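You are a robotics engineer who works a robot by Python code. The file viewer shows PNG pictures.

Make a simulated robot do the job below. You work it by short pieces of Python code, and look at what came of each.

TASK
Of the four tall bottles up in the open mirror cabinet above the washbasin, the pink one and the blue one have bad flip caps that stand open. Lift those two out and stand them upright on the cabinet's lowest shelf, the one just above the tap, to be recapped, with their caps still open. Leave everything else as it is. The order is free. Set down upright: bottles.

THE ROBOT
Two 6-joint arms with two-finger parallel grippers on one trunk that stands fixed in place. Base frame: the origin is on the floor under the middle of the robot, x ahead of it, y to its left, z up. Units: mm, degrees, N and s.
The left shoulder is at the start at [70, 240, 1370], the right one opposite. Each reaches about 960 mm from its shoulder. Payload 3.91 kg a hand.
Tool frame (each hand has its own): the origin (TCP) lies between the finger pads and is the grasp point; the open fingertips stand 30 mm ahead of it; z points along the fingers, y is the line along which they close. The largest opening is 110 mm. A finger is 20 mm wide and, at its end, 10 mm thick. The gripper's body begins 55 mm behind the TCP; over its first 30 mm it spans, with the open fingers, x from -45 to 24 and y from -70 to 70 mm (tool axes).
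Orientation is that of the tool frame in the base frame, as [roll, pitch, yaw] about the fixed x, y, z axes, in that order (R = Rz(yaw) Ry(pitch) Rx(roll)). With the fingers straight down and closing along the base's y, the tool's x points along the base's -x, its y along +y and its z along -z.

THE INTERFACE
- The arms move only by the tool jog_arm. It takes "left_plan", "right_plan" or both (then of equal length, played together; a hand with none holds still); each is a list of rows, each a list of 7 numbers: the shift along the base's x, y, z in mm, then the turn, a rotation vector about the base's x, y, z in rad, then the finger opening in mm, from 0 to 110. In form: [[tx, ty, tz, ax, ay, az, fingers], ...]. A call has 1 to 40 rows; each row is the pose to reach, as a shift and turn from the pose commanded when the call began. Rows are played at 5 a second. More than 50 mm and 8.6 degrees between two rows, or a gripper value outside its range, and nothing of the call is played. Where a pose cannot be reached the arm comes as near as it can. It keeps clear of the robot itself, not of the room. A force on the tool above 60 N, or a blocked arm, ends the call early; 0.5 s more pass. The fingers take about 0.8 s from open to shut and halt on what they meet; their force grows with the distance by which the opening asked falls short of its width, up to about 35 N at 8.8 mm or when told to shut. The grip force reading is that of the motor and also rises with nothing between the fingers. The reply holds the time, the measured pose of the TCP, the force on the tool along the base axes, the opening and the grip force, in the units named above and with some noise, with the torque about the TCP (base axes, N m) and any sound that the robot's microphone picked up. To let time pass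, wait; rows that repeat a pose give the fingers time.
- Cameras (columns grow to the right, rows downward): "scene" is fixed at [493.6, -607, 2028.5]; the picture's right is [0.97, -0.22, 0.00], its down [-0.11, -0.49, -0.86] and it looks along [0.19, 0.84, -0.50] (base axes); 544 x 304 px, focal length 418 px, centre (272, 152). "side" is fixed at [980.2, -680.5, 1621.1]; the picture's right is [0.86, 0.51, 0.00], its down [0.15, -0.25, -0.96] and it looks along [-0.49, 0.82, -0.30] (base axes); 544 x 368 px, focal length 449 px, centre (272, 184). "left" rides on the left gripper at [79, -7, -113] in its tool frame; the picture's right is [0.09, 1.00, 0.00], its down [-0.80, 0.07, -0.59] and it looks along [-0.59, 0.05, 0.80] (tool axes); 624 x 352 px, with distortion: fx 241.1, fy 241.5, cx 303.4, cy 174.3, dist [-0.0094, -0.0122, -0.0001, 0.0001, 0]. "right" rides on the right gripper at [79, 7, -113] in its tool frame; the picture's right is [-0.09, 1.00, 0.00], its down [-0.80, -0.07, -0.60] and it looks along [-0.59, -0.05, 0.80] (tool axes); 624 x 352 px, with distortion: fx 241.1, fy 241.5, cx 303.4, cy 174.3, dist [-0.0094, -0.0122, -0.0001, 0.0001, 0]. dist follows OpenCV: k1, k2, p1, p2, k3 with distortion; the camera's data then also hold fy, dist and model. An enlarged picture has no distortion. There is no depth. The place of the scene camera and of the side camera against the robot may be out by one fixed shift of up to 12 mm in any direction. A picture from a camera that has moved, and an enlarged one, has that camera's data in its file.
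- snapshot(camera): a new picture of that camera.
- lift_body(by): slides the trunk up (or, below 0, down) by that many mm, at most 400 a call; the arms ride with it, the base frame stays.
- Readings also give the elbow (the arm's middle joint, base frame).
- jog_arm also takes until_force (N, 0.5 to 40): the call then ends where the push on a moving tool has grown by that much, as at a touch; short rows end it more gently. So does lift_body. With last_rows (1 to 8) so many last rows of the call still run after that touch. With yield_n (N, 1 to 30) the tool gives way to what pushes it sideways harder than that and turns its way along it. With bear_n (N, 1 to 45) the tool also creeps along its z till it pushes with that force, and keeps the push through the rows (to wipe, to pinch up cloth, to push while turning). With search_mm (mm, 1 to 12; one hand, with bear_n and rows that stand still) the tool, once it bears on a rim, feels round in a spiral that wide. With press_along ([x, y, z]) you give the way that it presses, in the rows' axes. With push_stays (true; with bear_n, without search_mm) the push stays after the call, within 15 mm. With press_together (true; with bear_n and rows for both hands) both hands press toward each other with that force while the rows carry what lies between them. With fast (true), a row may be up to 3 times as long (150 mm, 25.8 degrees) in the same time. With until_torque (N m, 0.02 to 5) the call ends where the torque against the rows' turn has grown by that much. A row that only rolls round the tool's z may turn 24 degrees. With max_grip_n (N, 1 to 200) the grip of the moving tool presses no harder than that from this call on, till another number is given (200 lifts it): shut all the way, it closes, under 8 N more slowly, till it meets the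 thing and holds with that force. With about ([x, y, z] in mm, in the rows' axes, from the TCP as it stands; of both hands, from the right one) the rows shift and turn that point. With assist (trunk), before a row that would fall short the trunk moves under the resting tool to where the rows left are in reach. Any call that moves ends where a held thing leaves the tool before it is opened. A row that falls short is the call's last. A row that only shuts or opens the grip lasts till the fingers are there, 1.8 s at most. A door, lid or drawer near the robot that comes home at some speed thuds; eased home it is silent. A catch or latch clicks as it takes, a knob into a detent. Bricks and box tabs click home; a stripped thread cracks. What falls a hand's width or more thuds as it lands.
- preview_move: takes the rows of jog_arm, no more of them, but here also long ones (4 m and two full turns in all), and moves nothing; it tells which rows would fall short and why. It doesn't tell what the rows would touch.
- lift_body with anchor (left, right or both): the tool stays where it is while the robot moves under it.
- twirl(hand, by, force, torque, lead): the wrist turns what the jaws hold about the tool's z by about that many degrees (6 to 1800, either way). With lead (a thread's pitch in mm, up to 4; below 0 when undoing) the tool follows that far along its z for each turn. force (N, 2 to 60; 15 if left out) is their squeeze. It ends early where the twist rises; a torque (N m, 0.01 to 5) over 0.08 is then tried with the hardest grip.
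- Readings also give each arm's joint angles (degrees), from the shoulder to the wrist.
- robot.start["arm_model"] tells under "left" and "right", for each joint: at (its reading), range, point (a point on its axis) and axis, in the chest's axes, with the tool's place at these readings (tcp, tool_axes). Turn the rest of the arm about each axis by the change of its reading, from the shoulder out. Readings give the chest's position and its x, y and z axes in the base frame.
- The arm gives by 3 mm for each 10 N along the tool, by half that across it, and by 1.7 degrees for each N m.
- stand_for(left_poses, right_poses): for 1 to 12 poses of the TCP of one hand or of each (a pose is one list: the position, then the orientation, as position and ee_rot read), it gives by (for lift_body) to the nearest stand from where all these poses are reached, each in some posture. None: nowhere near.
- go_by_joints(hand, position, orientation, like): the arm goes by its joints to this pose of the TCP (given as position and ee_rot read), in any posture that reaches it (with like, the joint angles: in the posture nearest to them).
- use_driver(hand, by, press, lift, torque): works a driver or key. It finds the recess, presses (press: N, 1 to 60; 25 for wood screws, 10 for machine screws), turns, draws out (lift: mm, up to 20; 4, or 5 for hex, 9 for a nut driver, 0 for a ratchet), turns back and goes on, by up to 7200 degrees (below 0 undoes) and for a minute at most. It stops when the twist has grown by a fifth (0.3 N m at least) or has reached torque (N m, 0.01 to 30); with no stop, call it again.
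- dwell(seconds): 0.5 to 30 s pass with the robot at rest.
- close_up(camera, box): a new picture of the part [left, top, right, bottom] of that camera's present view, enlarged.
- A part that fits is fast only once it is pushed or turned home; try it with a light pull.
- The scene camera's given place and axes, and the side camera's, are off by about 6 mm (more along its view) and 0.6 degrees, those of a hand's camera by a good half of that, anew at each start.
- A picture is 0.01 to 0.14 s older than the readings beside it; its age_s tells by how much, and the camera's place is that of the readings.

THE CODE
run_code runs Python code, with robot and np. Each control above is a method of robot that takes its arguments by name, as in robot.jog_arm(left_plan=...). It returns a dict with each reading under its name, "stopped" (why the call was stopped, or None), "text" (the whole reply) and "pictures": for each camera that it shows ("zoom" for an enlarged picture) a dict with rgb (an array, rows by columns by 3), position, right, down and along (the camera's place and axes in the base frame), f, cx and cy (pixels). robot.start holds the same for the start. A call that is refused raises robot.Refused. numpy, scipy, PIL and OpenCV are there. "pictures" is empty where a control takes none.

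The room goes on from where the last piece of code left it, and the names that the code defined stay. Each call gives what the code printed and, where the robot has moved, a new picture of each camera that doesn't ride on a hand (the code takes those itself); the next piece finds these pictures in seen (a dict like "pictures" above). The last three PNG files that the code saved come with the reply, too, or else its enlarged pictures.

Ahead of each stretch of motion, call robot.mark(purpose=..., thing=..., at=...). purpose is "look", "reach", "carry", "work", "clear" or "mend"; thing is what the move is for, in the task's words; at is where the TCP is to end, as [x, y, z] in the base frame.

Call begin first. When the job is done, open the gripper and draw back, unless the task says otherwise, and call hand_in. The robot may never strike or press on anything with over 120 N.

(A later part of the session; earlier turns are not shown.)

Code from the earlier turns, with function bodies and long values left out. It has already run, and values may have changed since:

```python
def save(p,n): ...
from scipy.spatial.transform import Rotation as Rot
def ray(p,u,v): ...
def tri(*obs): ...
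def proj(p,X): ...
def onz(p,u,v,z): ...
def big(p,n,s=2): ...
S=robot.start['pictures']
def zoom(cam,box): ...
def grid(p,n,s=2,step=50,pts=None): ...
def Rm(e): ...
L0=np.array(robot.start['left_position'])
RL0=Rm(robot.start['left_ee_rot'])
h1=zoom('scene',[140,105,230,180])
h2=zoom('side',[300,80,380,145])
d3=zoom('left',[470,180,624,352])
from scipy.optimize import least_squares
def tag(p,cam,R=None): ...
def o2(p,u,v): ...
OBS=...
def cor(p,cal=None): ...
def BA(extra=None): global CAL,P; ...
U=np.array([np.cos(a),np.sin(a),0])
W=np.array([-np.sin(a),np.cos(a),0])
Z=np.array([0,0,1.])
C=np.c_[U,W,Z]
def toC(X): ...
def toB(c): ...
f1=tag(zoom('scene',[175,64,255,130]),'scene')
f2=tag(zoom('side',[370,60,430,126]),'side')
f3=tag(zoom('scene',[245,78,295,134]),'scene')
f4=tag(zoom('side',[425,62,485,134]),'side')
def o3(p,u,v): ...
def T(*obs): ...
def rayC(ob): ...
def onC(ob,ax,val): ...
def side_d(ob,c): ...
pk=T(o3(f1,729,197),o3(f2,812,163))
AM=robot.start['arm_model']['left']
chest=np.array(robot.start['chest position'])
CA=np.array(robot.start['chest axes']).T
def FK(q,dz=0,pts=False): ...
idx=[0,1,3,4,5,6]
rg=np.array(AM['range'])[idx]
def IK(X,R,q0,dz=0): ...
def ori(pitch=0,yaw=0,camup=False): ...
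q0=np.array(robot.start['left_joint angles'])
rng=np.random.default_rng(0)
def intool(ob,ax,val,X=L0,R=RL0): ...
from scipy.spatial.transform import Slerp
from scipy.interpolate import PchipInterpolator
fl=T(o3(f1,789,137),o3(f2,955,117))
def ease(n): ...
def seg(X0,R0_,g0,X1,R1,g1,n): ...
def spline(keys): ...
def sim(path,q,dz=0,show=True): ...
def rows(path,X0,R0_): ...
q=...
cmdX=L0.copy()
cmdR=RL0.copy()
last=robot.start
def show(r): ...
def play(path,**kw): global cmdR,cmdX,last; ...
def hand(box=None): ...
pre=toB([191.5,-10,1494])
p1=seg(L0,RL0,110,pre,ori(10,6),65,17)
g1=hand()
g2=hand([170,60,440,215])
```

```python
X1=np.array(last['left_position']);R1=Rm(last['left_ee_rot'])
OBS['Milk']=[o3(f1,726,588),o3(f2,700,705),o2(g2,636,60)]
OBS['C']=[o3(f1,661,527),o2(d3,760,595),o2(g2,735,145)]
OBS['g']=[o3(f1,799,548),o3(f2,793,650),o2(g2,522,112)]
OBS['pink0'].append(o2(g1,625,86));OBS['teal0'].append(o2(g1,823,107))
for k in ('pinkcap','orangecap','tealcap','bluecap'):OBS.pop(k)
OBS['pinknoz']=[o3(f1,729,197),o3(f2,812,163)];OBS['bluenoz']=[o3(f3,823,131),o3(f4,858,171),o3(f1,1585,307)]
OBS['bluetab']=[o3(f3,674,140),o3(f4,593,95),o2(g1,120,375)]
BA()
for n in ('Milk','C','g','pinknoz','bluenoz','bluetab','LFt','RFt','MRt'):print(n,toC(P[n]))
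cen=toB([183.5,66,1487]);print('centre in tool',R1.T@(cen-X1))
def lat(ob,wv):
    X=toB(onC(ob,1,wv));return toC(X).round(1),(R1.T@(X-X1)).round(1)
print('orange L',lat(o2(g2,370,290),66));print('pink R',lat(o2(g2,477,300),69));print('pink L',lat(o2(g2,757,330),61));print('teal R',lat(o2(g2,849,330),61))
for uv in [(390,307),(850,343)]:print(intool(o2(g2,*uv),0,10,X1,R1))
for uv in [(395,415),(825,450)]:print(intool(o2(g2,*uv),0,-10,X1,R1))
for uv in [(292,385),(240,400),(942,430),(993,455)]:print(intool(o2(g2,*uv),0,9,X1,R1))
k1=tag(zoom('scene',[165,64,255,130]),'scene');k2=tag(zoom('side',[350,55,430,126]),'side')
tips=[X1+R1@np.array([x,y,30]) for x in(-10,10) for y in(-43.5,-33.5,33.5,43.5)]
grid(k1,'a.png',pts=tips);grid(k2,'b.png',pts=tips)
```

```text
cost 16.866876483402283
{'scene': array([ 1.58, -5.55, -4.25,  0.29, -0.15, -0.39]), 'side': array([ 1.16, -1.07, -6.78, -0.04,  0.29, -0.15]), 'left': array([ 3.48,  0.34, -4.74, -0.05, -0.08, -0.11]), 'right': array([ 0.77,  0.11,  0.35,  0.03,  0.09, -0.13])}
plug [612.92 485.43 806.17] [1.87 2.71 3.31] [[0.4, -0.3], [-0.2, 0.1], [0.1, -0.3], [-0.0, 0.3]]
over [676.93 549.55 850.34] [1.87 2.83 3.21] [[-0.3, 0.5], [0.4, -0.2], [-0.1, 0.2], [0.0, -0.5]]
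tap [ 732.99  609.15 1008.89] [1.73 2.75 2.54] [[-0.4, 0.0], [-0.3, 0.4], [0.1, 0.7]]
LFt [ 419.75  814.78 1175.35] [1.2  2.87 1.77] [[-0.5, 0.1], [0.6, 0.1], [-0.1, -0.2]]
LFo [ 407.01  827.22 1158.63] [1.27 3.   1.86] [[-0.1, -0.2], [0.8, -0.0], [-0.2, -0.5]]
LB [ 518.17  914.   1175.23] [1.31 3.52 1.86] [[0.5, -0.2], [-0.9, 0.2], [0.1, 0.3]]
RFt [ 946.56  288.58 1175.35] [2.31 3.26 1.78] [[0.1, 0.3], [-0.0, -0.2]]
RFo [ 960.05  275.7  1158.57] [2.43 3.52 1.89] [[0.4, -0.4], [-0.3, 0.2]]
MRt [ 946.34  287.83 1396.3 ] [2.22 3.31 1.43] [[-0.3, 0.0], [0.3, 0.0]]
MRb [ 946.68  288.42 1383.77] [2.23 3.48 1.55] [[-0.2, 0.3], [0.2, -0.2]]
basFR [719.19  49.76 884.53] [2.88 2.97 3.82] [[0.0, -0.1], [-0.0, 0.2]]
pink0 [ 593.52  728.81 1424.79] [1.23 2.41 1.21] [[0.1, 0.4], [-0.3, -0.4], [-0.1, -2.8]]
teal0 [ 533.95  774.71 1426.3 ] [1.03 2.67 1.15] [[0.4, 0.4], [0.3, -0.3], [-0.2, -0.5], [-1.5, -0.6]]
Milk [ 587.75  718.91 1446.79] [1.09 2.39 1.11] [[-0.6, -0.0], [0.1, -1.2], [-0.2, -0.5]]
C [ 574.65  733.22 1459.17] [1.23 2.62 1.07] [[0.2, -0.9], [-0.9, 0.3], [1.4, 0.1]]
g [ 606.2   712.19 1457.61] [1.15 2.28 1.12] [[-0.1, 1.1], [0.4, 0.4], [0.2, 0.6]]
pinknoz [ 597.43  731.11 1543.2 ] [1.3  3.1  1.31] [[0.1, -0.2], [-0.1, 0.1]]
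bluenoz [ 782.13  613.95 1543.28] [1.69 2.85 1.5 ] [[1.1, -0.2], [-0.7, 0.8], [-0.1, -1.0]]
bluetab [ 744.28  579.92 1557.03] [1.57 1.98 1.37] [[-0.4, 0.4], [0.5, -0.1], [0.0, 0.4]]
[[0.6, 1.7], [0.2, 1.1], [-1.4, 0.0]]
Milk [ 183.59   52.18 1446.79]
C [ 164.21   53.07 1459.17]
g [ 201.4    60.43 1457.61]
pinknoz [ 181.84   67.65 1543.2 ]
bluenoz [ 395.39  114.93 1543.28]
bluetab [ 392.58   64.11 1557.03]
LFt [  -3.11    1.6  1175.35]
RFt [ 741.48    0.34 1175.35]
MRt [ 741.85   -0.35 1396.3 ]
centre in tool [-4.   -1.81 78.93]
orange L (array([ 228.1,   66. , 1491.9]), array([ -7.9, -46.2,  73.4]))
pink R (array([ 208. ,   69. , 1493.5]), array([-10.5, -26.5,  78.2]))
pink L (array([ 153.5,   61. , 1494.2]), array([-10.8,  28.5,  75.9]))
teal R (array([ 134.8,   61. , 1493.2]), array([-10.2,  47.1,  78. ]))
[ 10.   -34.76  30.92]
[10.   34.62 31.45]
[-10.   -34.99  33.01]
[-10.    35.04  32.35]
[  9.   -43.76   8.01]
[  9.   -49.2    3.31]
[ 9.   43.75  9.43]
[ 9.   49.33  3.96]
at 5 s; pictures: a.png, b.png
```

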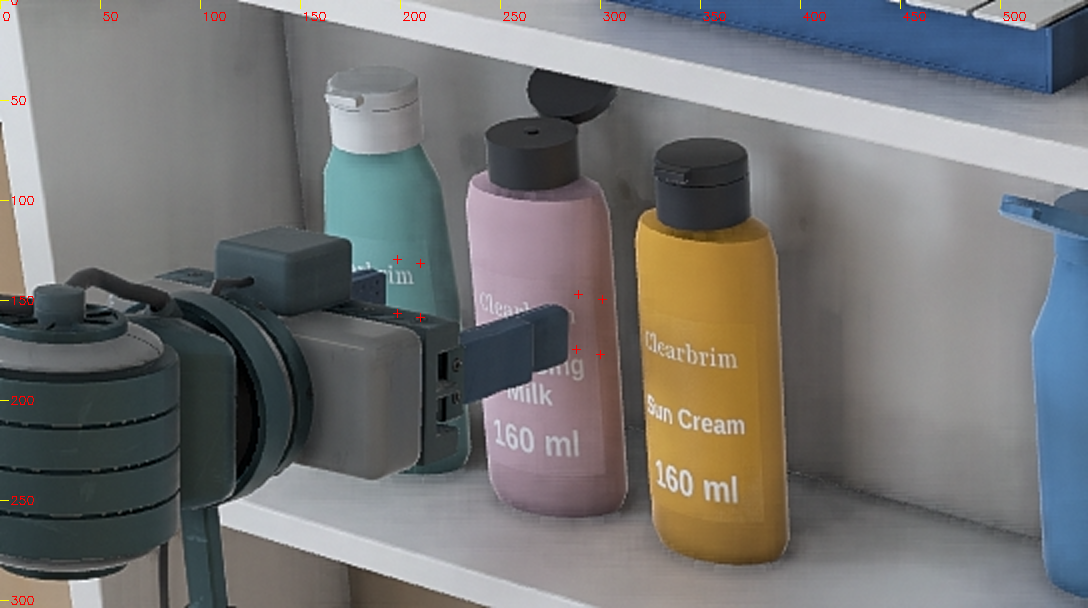

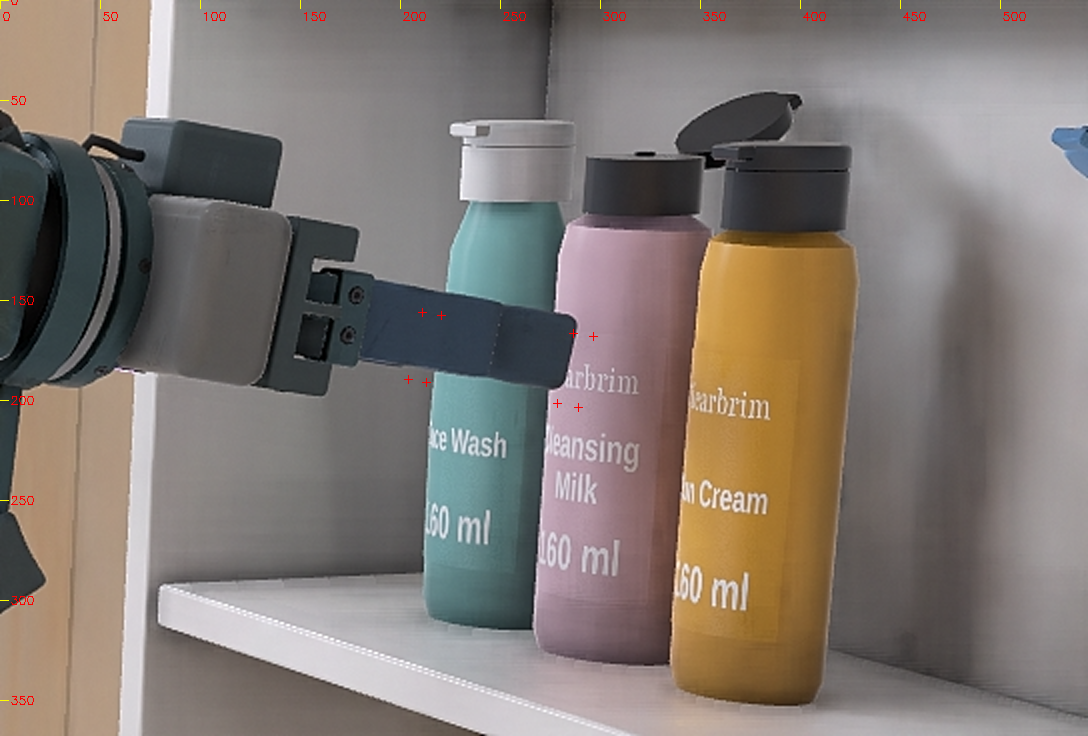

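```python
cmdX=X1.copy()
gp=X1+R1@np.array([-1.5,0.8,62]);print(toC(gp))
p=[(X,R,63.5) for X,R,g in seg(cmdX,cmdR,63.5,gp,cmdR,63.5,7)]
robot.mark(purpose='reach',thing='pink bottle',at=gp.tolist())
play(p)
g3=hand([150,20,460,220]);k1=tag(zoom('scene',[165,64,255,130]),'scene');k2=tag(zoom('side',[350,55,430,126]),'side')
grid(g3,'a.png');grid(k1,'b.png');grid(k2,'c.png')
```

```text
[ 182.72   48.72 1487.5 ]
stopped None t 6.7 C [ 183.55   48.88 1486.2 ] pitch 10.2 yaw 6.1 roll -0.1
 F [-0.6, -0.7, -0.1] T [-0.01, 0.0, 0.0] grip 63.0 0.0 q [-5.2, 119.6, 0.0, 98.0, 34.9, -57.3, 94.6] chest [2.8, 1.0, 1369.6]
["left joints allow a turn about the tool's z of: [260.0, -70.0]"]
at 7 s; pictures: scene, side, a.png, b.png, c.png
```

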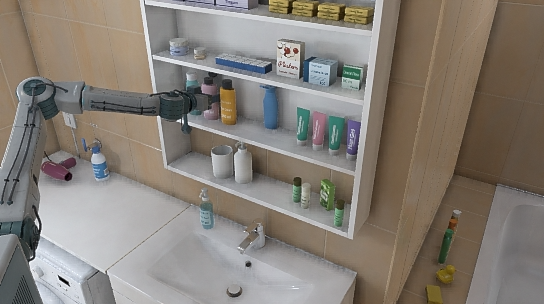

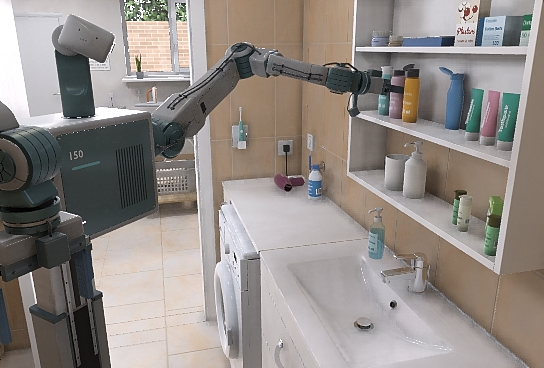

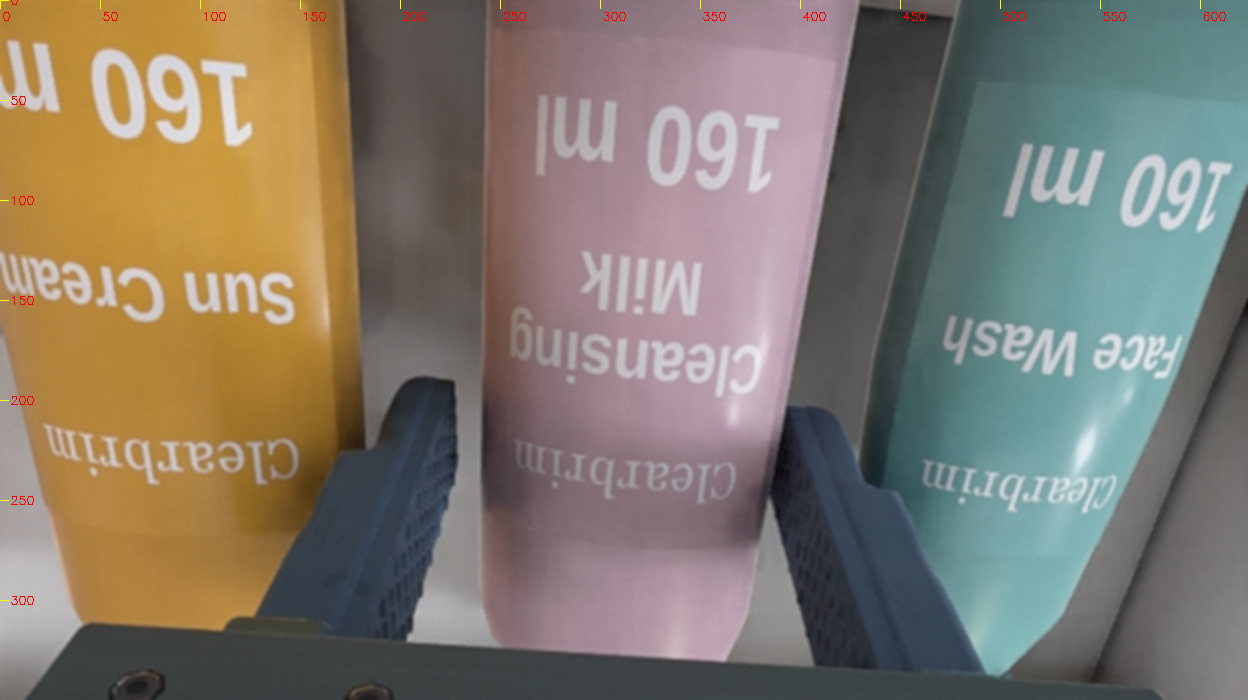

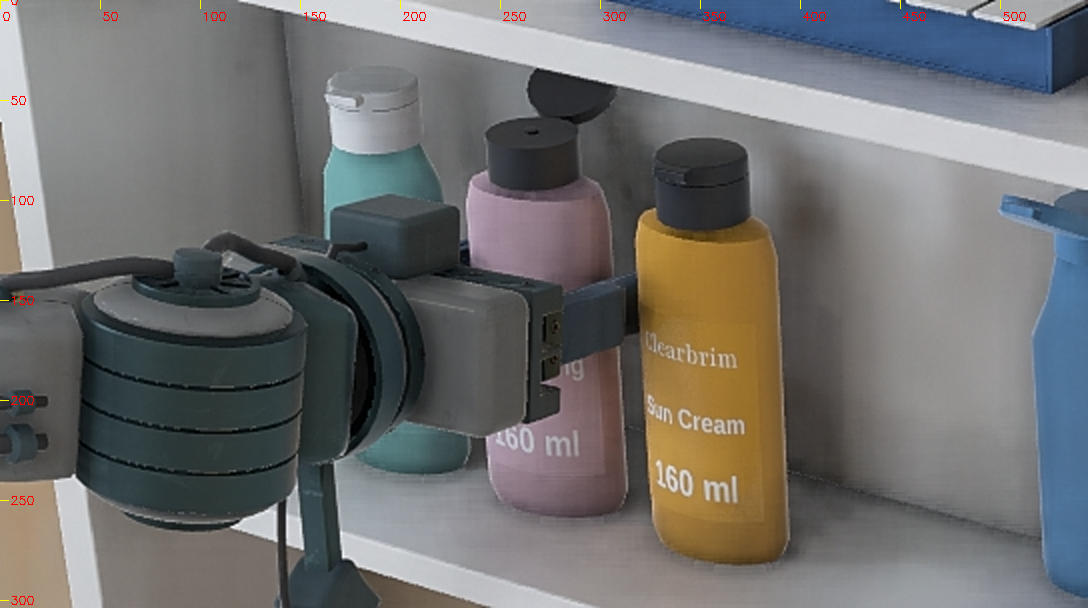

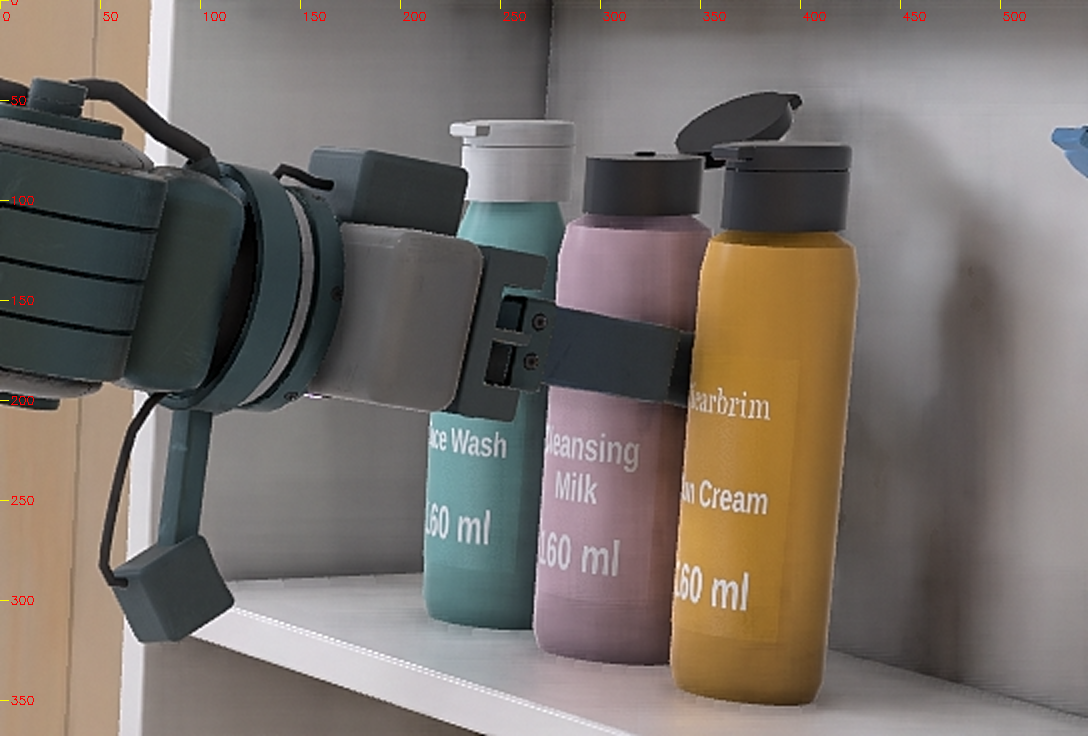

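```python
play([(cmdX,cmdR,0)],max_grip_n=8)
Xg=np.array(last['left_position']);Rg=Rm(last['left_ee_rot'])
g4=hand([150,20,460,220]);k2=tag(zoom('side',[350,55,430,126]),'side')
grid(g4,'a.png');grid(k2,'b.png')
c0=toC(cmdX)
keys=[(0,*c0,10.1,6.1,0),(2,c0[0]+.3,c0[1]-3,c0[2]+11,10.1,6.1,0),(5,190,-25,1501,10.1,7,0),(8,198,-85,1482,10.1,16,0),(11,197,-98,1395,10.1,26,0),(14,178,-88,1305,10.1,29,0),(17,137,-22,1286,10.1,29,0),(20,105,38,1281,10.1,29,0),(22,102,43,1273,10.1,29,0)]
pc=spline(keys);q=sim(pc,np.array(last['left_joint angles']))
print(robot.preview_move(left_plan=rows(pc,cmdX,cmdR))['text'])
```

```text
stopped None t 8.1 C [ 183.06   48.95 1486.7 ] pitch 10.1 yaw 6.0 roll 0.1
 F [0.0, -0.5, 2.1] T [0.07, -0.03, 0.03] grip 55.6 5.8 q [-5.3, 119.6, 0.0, 97.9, 34.7, -57.2, 94.6] chest [2.4, 0.8, 1369.6]
["left joints allow a turn about the tool's z of: [260.0, -70.0]"]
[ 183.   48. 1493.] [ -6. 121.   0.  97.  36. -57.  95.] 0.0 elbow [ -66. -373. 1575.]
[ 183.   46. 1499.] [ -5. 121.   0.  97.  36. -57.  94.] 0.0 elbow [ -66. -376. 1578.]
[ 184.   31. 1500.] [ -3. 120.   0. 100.  36. -59.  93.] 0.0 elbow [ -75. -379. 1574.]
[ 187.    2. 1501.] [  1. 118.   0. 105.  36. -65.  92.] 0.0 elbow [ -89. -385. 1563.]
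[ 190.  -25. 1501.] [  4. 117.   0. 110.  36. -70.  91.] 0.0 elbow [-100. -389. 1555.]
[ 193.  -49. 1498.] [  5. 118.   0. 114.  36. -75.  94.] 0.0 elbow [-100. -393. 1561.]
[ 196.  -71. 1492.] [  4. 121.   0. 118.  38. -80.  99.] 0.0 elbow [ -89. -398. 1581.]
[ 198.  -85. 1482.] [  1. 124.   0. 119.  40. -84. 104.] 0.0 elbow [ -74. -400. 1600.]
[ 198.  -92. 1461.] [ -3. 126.   0. 121.  40. -87. 110.] 0.0 elbow [ -57. -394. 1609.]
[ 198.  -96. 1428.] [ -9. 127.   0. 122.  40. -91. 117.] 0.0 elbow [ -36. -381. 1612.]
[ 197.  -98. 1395.] [-14. 128.   0. 122.  40. -94. 123.] 0.0 elbow [ -16. -366. 1610.]
[ 194.  -97. 1361.] [-19. 127.   0. 122.  39. -95. 128.] 0.0 elbow [  -4. -350. 1598.]
[ 187.  -93. 1326.] [-24. 126.   0. 121.  36. -96. 131.] 0.0 elbow [   2. -335. 1581.]
[ 178.  -88. 1305.] [-27. 123.   0. 121.  34. -97. 132.] 0.0 elbow [  -3. -326. 1563.]
[ 166.  -73. 1296.] [-26. 120.   0. 118.  30. -96. 129.] 0.0 elbow [ -20. -324. 1543.]
[ 151.  -47. 1290.] [-26. 116.   0. 114.  27. -93. 126.] 0.0 elbow [ -37. -323. 1522.]
[ 137.  -22. 1286.] [-26. 114.   0. 110.  25. -90. 123.] 0.0 elbow [ -47. -323. 1509.]
[ 124.    2. 1284.] [-27. 112.   0. 106.  23. -86. 121.] 0.0 elbow [ -51. -322. 1502.]
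[ 112.   25. 1283.] [-28. 112.   0. 102.  23. -82. 121.] 0.0 elbow [ -49. -320. 1499.]
[ 105.   38. 1281.] [-29. 113.   0.  99.  23. -80. 121.] 0.0 elbow [ -47. -319. 1499.]
[ 103.   42. 1276.] [-30. 113.   0.  98.  23. -79. 122.] 0.0 elbow [ -44. -317. 1499.]
[ 102.   43. 1273.] [-30. 113.   0.  98.  23. -79. 122.] 0.0 elbow [ -42. -316. 1499.]
every row is in reach
at 8 s; pictures: scene, side, a.png, b.png
```

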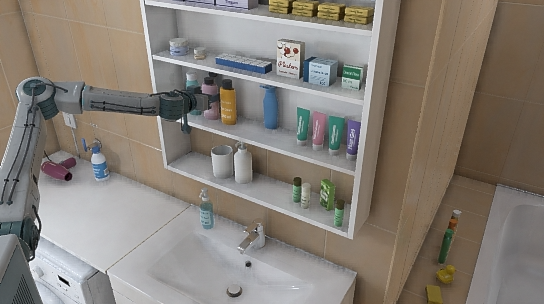

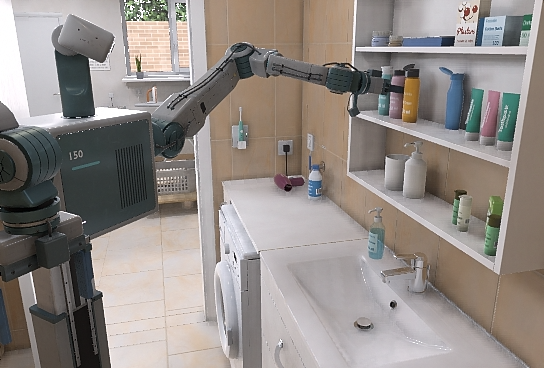

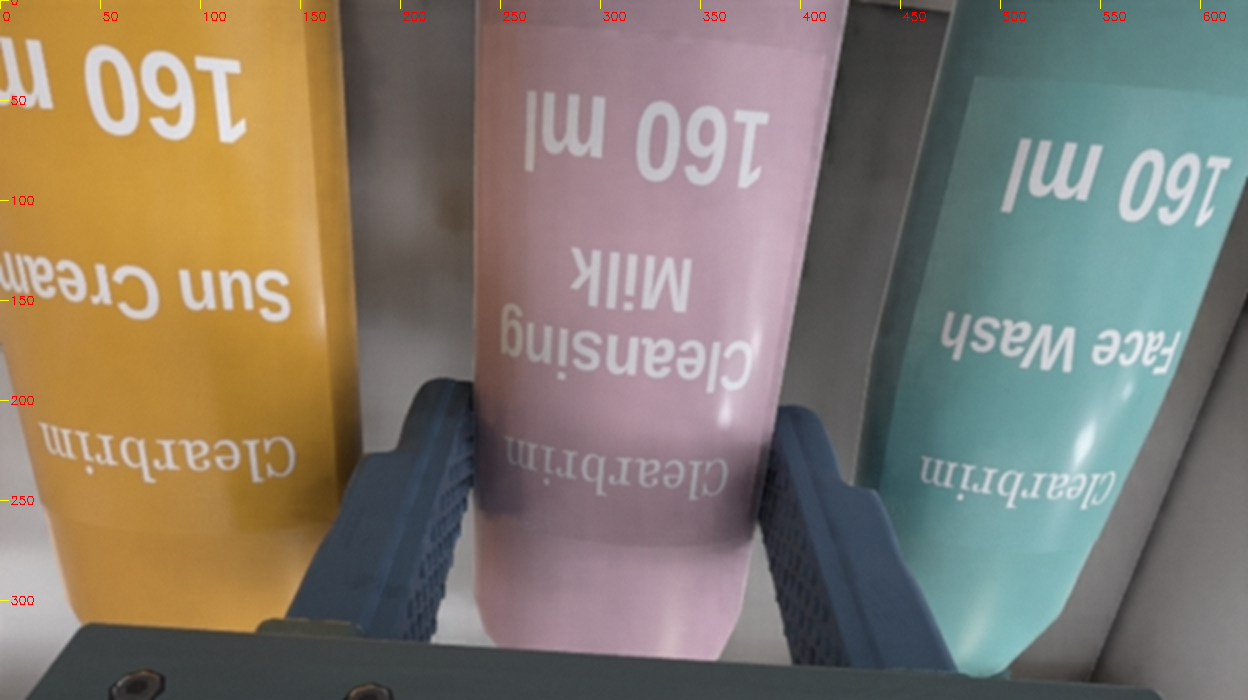

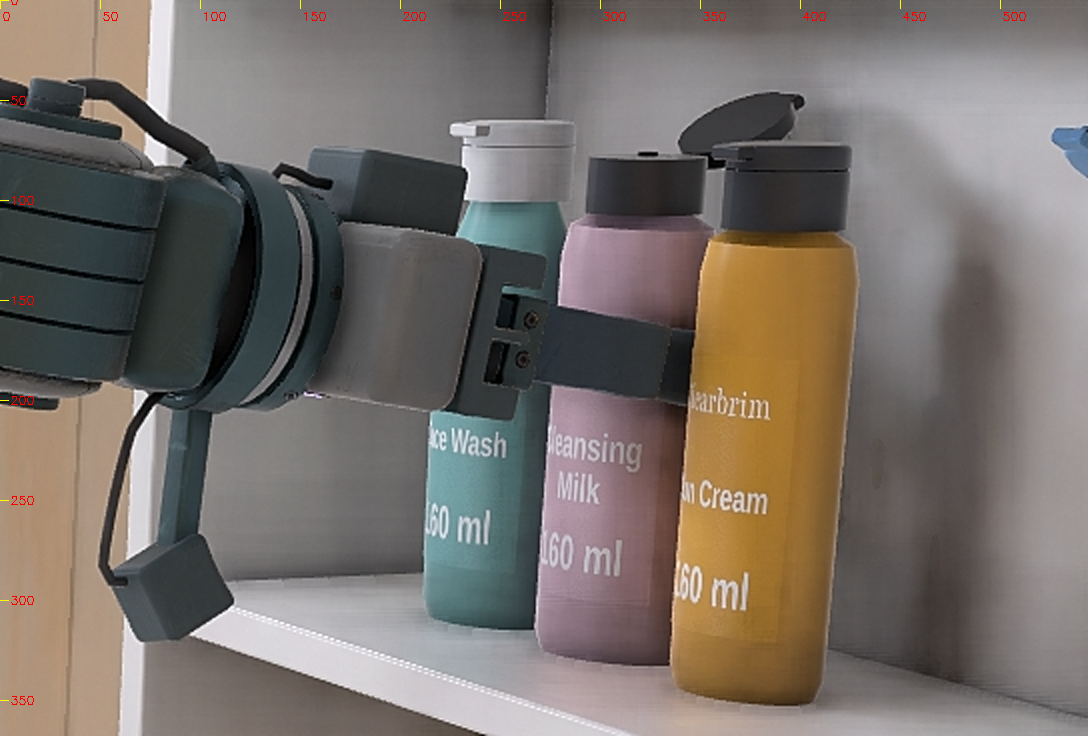

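```python
robot.mark(purpose='carry',thing='pink bottle',at=toB([102,43,1266]).tolist())
play(pc[:2])
g5=hand([150,20,460,220]);k2=tag(zoom('side',[350,55,430,126]),'side')
grid(g5,'a.png');grid(k2,'b.png')
```

```text
stopped None t 9.0 C [ 183.19   46.12 1497.1 ] pitch 10.2 yaw 6.0 roll 0.0
 F [-0.7, -1.2, -1.2] T [-0.04, -0.01, -0.02] grip 55.6 5.8 q [-4.4, 120.5, 0.0, 97.8, 36.5, -57.1, 93.4] chest [2.7, 1.1, 1369.6]
["left joints allow a turn about the tool's z of: [260.0, -70.0]"]
at 9 s; pictures: scene, side, a.png, b.png
```

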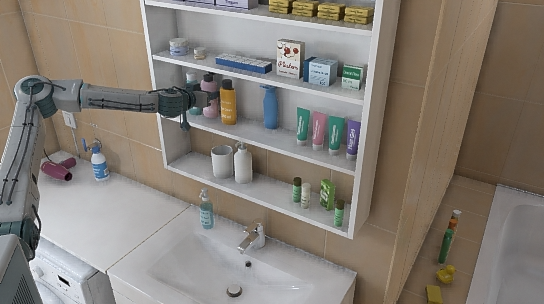

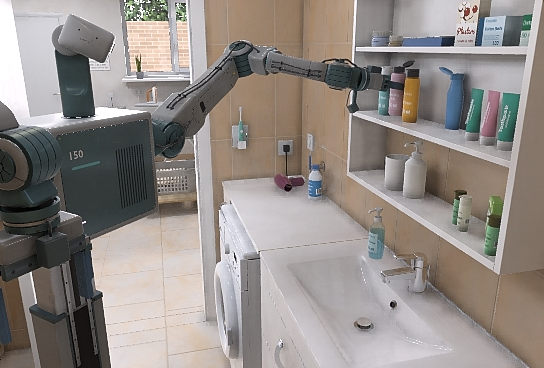

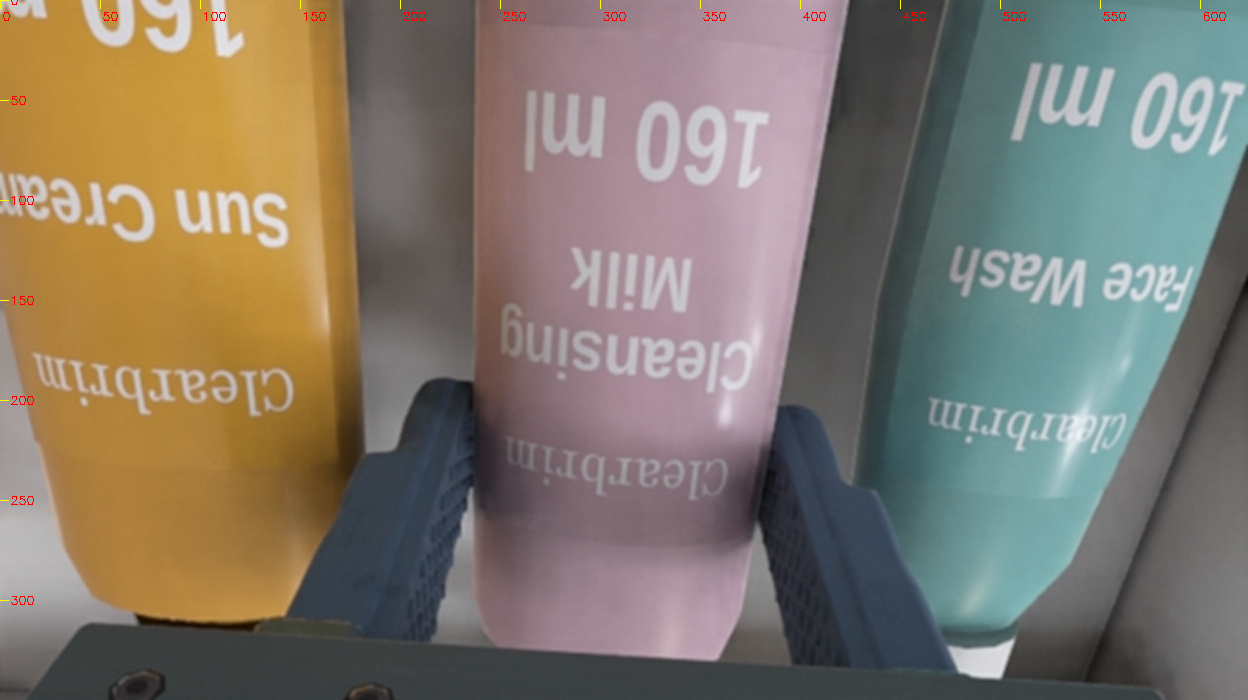

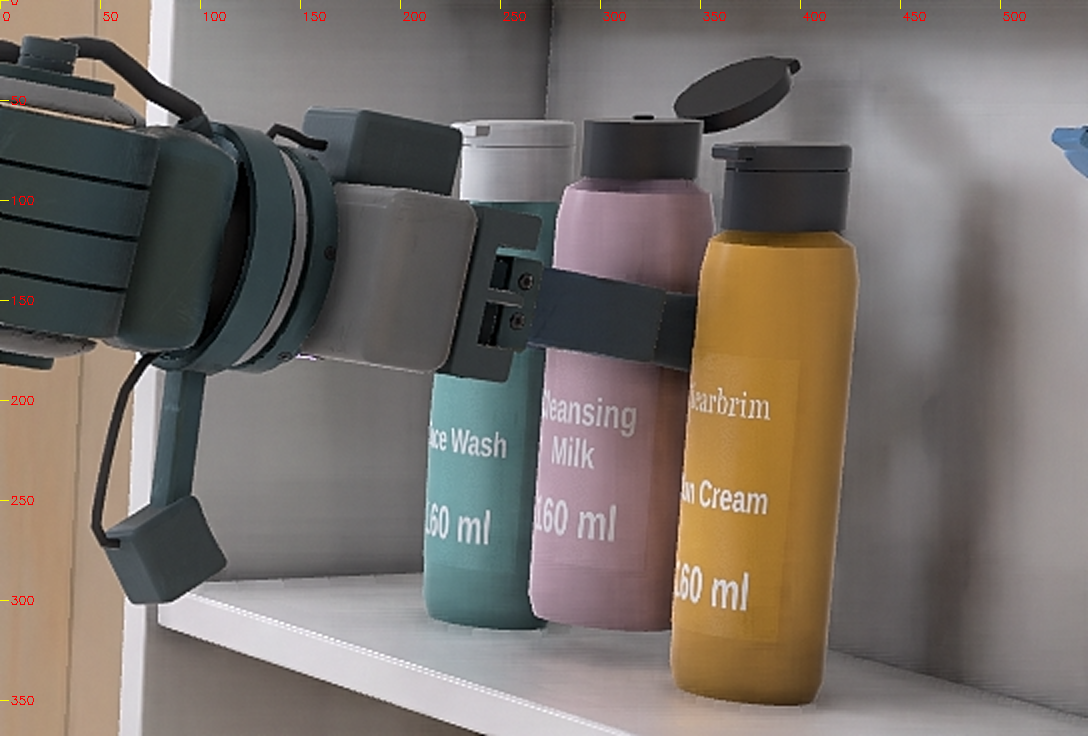

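```python
c0=toC(cmdX)
keys=[(0,*c0,10.1,6.1,0),(4,190,-25,1502,10.1,7,0),(7,198,-88,1484,10.1,16,0),(10,197,-100,1395,10.1,26,0),(13,180,-92,1304,10.1,29,0),(16,140,-28,1286,10.1,29,0),(20,105,38,1282,10.1,29,0),(22,102,43,1273,10.1,29,0)]
pc=spline(keys)
play(pc)
g5=hand();k1=tag(zoom('scene',[140,115,250,195]),'scene');k2=tag(zoom('side',[325,110,435,200]),'side')
grid(g5,'a.png');grid(k1,'b.png');grid(k2,'c.png')
```

```text
stopped None t 14.0 C [ 103.78   42.98 1269.6 ] pitch 10.1 yaw 29.1 roll 0.0
 F [-0.2, 0.5, -0.5] T [-0.05, 0.0, 0.02] grip 55.6 6.0 q [-29.5, 112.1, 0.0, 98.5, 22.2, -79.0, 121.5] chest [3.7, 1.7, 1368.9]
["left joints allow a turn about the tool's z of: [290.0, -50.0]"]
at 14 s; pictures: scene, side, a.png, b.png, c.png
```

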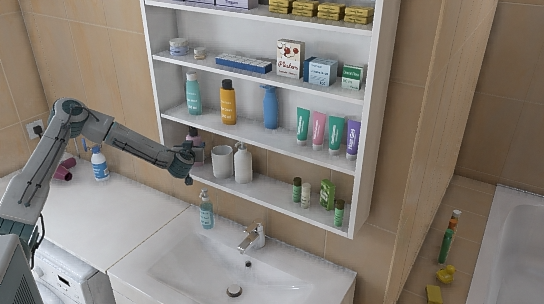

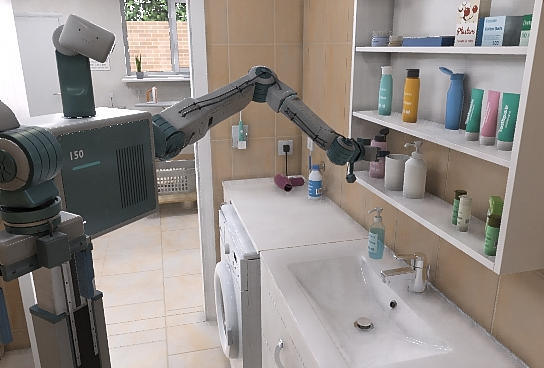

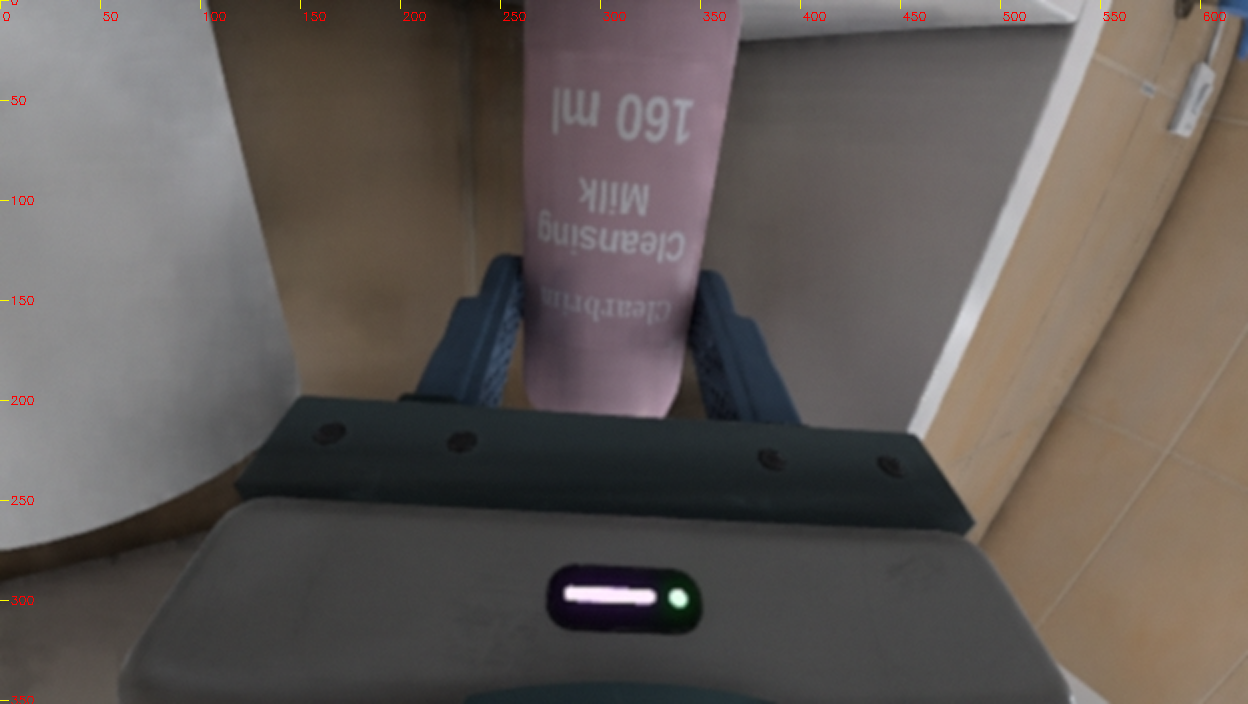

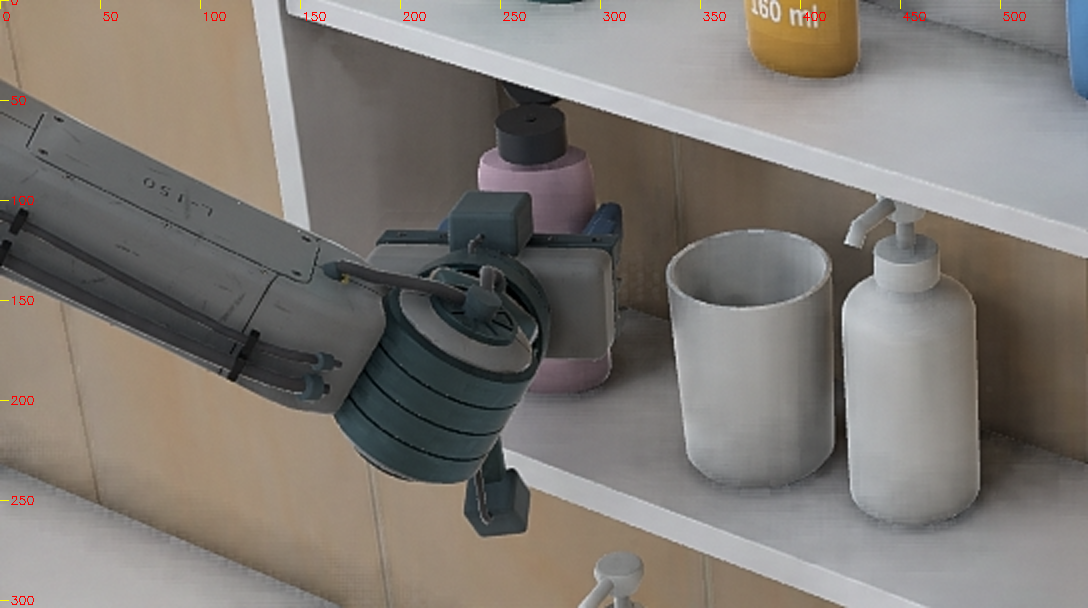

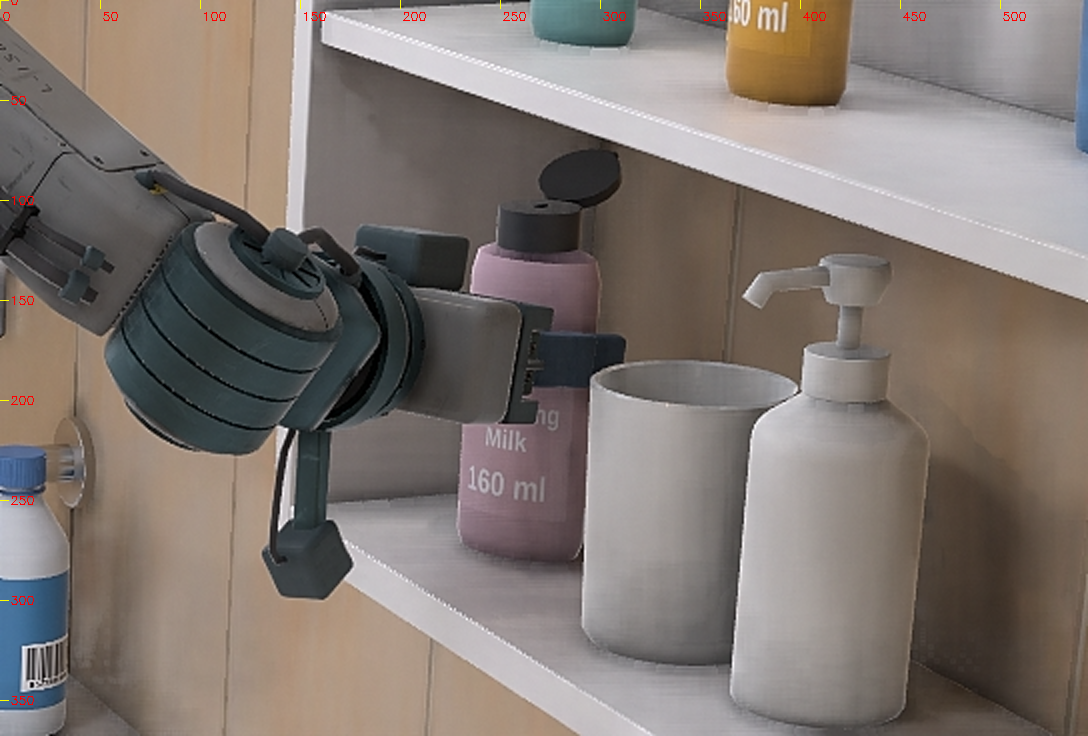

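```python
play([(cmdX-Z*1.3*i,cmdR,0) for i in range(1,8)],until_force=2.5)
g5=hand([150,20,460,220]);k2=tag(zoom('side',[325,110,435,200]),'side')
grid(g5,'a.png');grid(k2,'c.png')
```

```text
stopped stopped in row 5 (left hand): the force on the tool changed by as much as was asked; the commanded pose now lies on the row's line, as far along as the tool got t 15.4 C [ 102.72   43.34 1267.8 ] pitch 10.0 yaw 29.1 roll 0.0
 F [0.7, -0.9, -0.8] T [-0.02, -0.02, 0.0] grip 55.6 6.3 q [-29.8, 112.1, 0.0, 98.5, 22.1, -79.1, 121.8] chest [3.4, 1.4, 1368.9]
["left joints allow a turn about the tool's z of: [290.0, -50.0]", "stopped in row 5 (left hand): the force on the tool changed by as much as was asked; the commanded pose now lies on the row's line, as far along as the tool got"]
at 15 s; pictures: scene, side, a.png, c.png
```

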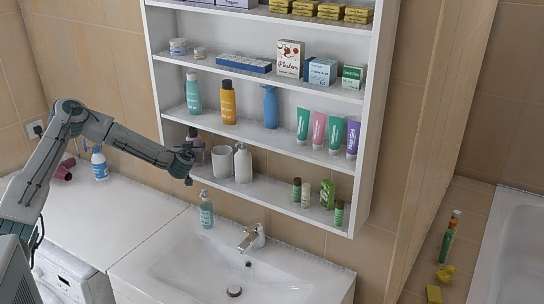

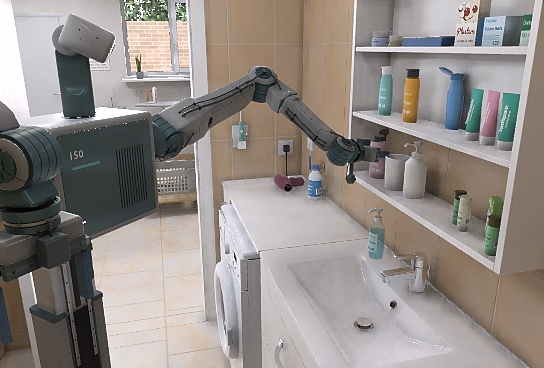

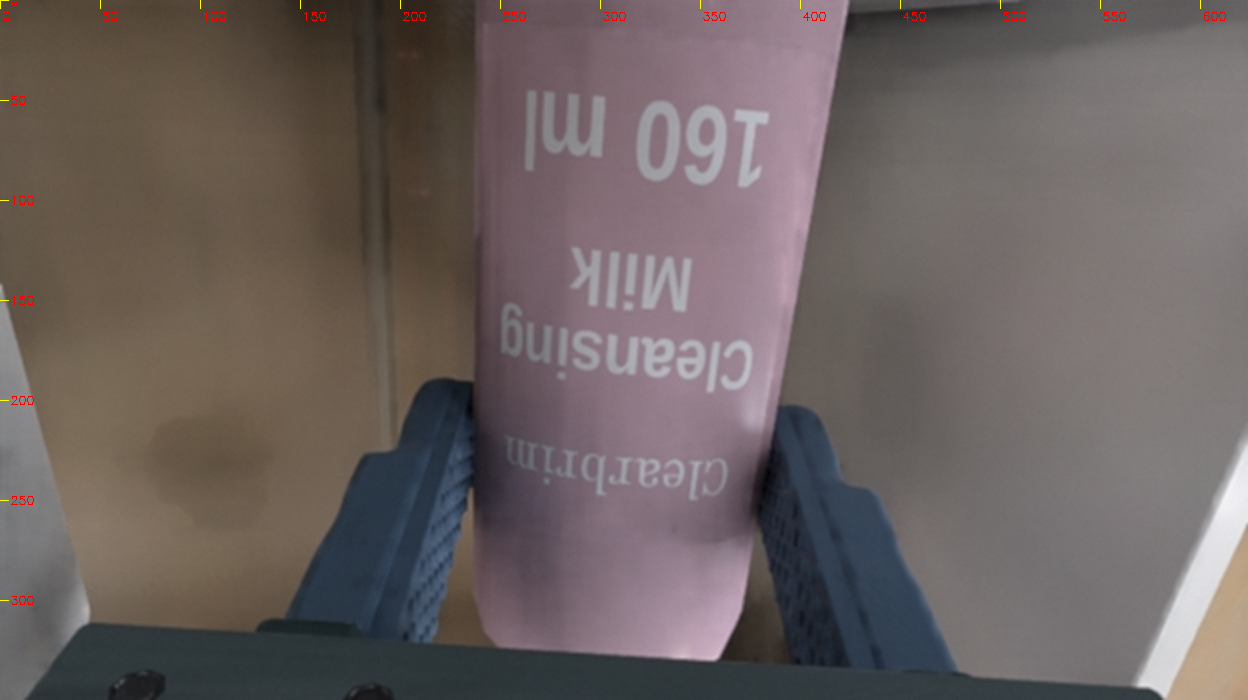

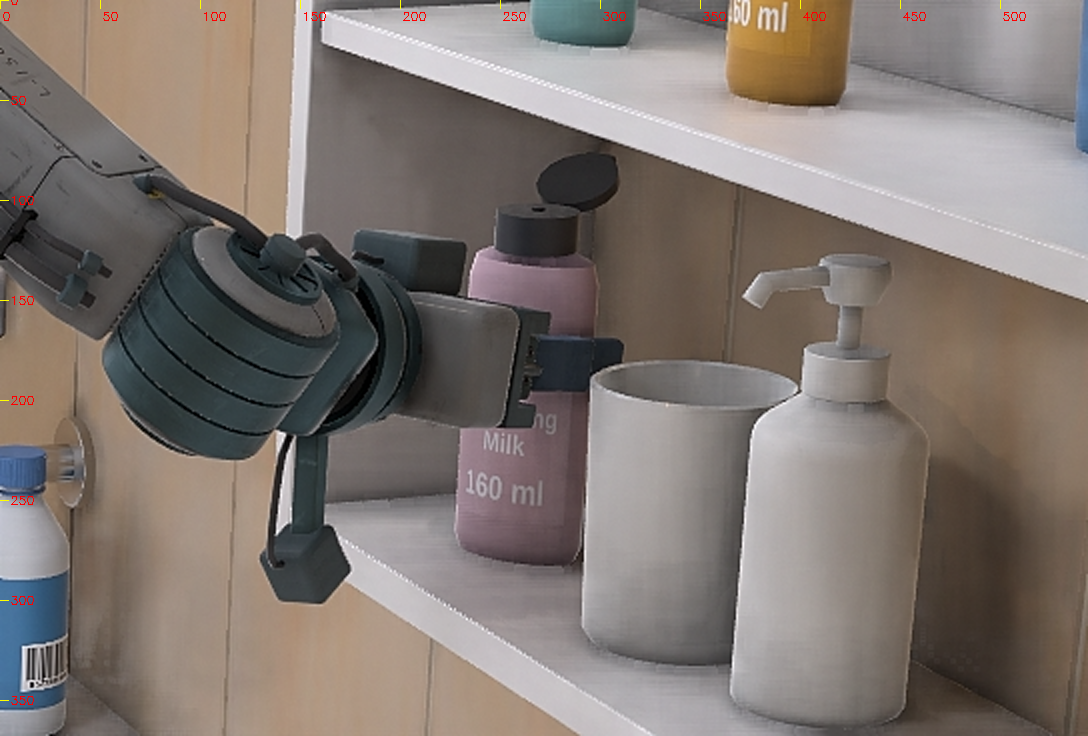

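```python
k1=tag(zoom('scene',[170,120,230,175]),'scene');k2=tag(zoom('side',[350,120,410,185]),'side')
grid(k1,'a.png');grid(k2,'b.png')
qn=np.array(last['left_joint angles'])
HP=np.array([[x,y,z] for x in(-10,10) for y in(-55,55) for z in (30,)]+[[x,y,-55] for x in(-45,24) for y in(-65,65)]+[[98,-20,-134],[84,-20,-111],[84,8,-111]],float)
for endc,eyaw in [((170,-75,1290),27),((185,-100,1310),25)]:
    qa,e=IK(toB(endc),ori(10,eyaw),qn);print(qa,e)
    qb,e=IK(toB([389,-45,1484]),ori(10,-3),[65,26,0,90,-19,-70,22]);print(qb,e)
    for s in np.linspace(0,1,11):
        X,R,J=FK(qa+(qb-qa)*s,pts=True);hp=toC(X+HP@R.T)
        print(round(s,1),toC(X).round(0),'maxw',hp[:,1].max().round(0),'zdir',(R[:,2]@C),'elbow',toC(J[3]).round(0),J[3].round(0))
```

```text
[-26.79 118.73   0.   119.31  27.97 -95.43 129.2 ] 5.206593515675848e-13
[ 56.89  24.79   0.   105.57 -17.67 -90.13  17.45] 2.6482138787593296e-13
0.0 [ 170.  -75. 1290.] maxw -22.0 zdir [-0.45  0.88 -0.17] elbow [ -24. -322. 1537.] [ 177.  600. 1537.]
0.1 [ 151.  -61. 1304.] maxw -9.0 zdir [-0.44  0.88 -0.2 ] elbow [ -75. -335. 1493.] [ 132.  627. 1493.]
0.2 [ 139.  -50. 1312.] maxw 2.0 zdir [-0.42  0.88 -0.22] elbow [-108. -344. 1436.] [ 102.  644. 1436.]
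0.3 [ 136.  -40. 1315.] maxw 12.0 zdir [-0.4   0.88 -0.25] elbow [-121. -348. 1374.] [  90.  650. 1374.]
0.4 [ 144.  -30. 1318.] maxw 20.0 zdir [-0.36  0.9  -0.27] elbow [-112. -346. 1310.] [  97.  645. 1310.]
0.5 [ 164.  -22. 1323.] maxw 27.0 zdir [-0.31  0.91 -0.28] elbow [ -83. -339. 1252.] [ 122.  630. 1252.]
0.6 [ 195.  -15. 1333.] maxw 31.0 zdir [-0.25  0.93 -0.28] elbow [ -35. -329. 1204.] [ 164.  603. 1204.]
0.7 [ 235.  -11. 1353.] maxw 31.0 zdir [-0.19  0.94 -0.28] elbow [  28. -317. 1171.] [ 217.  567. 1171.]
0.8 [ 283.  -13. 1384.] maxw 25.0 zdir [-0.11  0.96 -0.26] elbow [ 101. -306. 1156.] [ 277.  523. 1156.]
0.9 [ 336.  -24. 1427.] maxw 10.0 zdir [-0.03  0.97 -0.22] elbow [ 181. -301. 1161.] [ 337.  471. 1161.]
1.0 [ 389.  -45. 1484.] maxw -11.0 zdir [ 0.05  0.98 -0.17] elbow [ 262. -303. 1184.] [ 393.  412. 1184.]
[-23.64 120.57   0.   123.97  29.76 -97.27 129.01] 1.5362116460849315e-12
[ 56.89  24.79   0.   105.57 -17.67 -90.13  17.45] 2.6482138787593296e-13
0.0 [ 185. -100. 1310.] maxw -48.0 zdir [-0.42  0.89 -0.17] elbow [ -22. -330. 1553.] [ 172.  593. 1553.]
0.1 [ 167.  -83. 1324.] maxw -32.0 zdir [-0.41  0.89 -0.2 ] elbow [ -74. -340. 1506.] [ 129.  623. 1506.]
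0.2 [ 155.  -69. 1332.] maxw -18.0 zdir [-0.39  0.9  -0.22] elbow [-108. -346. 1448.] [ 100.  642. 1448.]
0.3 [ 150.  -56. 1337.] maxw -6.0 zdir [-0.36  0.9  -0.23] elbow [-121. -348. 1384.] [  90.  650. 1384.]
0.4 [ 156.  -44. 1340.] maxw 5.0 zdir [-0.33  0.91 -0.25] elbow [-112. -345. 1319.] [  98.  646. 1319.]
0.5 [ 172.  -33. 1344.] maxw 14.0 zdir [-0.28  0.92 -0.26] elbow [ -84. -337. 1259.] [ 124.  632. 1259.]
0.6 [ 199.  -24. 1352.] maxw 21.0 zdir [-0.23  0.94 -0.26] elbow [ -36. -326. 1210.] [ 165.  606. 1210.]
0.7 [ 236.  -18. 1368.] maxw 24.0 zdir [-0.17  0.95 -0.26] elbow [  27. -314. 1176.] [ 218.  570. 1176.]
0.8 [ 283.  -18. 1394.] maxw 20.0 zdir [-0.1   0.96 -0.24] elbow [ 101. -304. 1160.] [ 278.  525. 1160.]
0.9 [ 335.  -26. 1433.] maxw 7.0 zdir [-0.03  0.98 -0.22] elbow [ 181. -299. 1163.] [ 338.  472. 1163.]
1.0 [ 389.  -45. 1484.] maxw -11.0 zdir [ 0.05  0.98 -0.17] elbow [ 262. -303. 1184.] [ 393.  412. 1184.]
at 15 s; pictures: a.png, b.png
```

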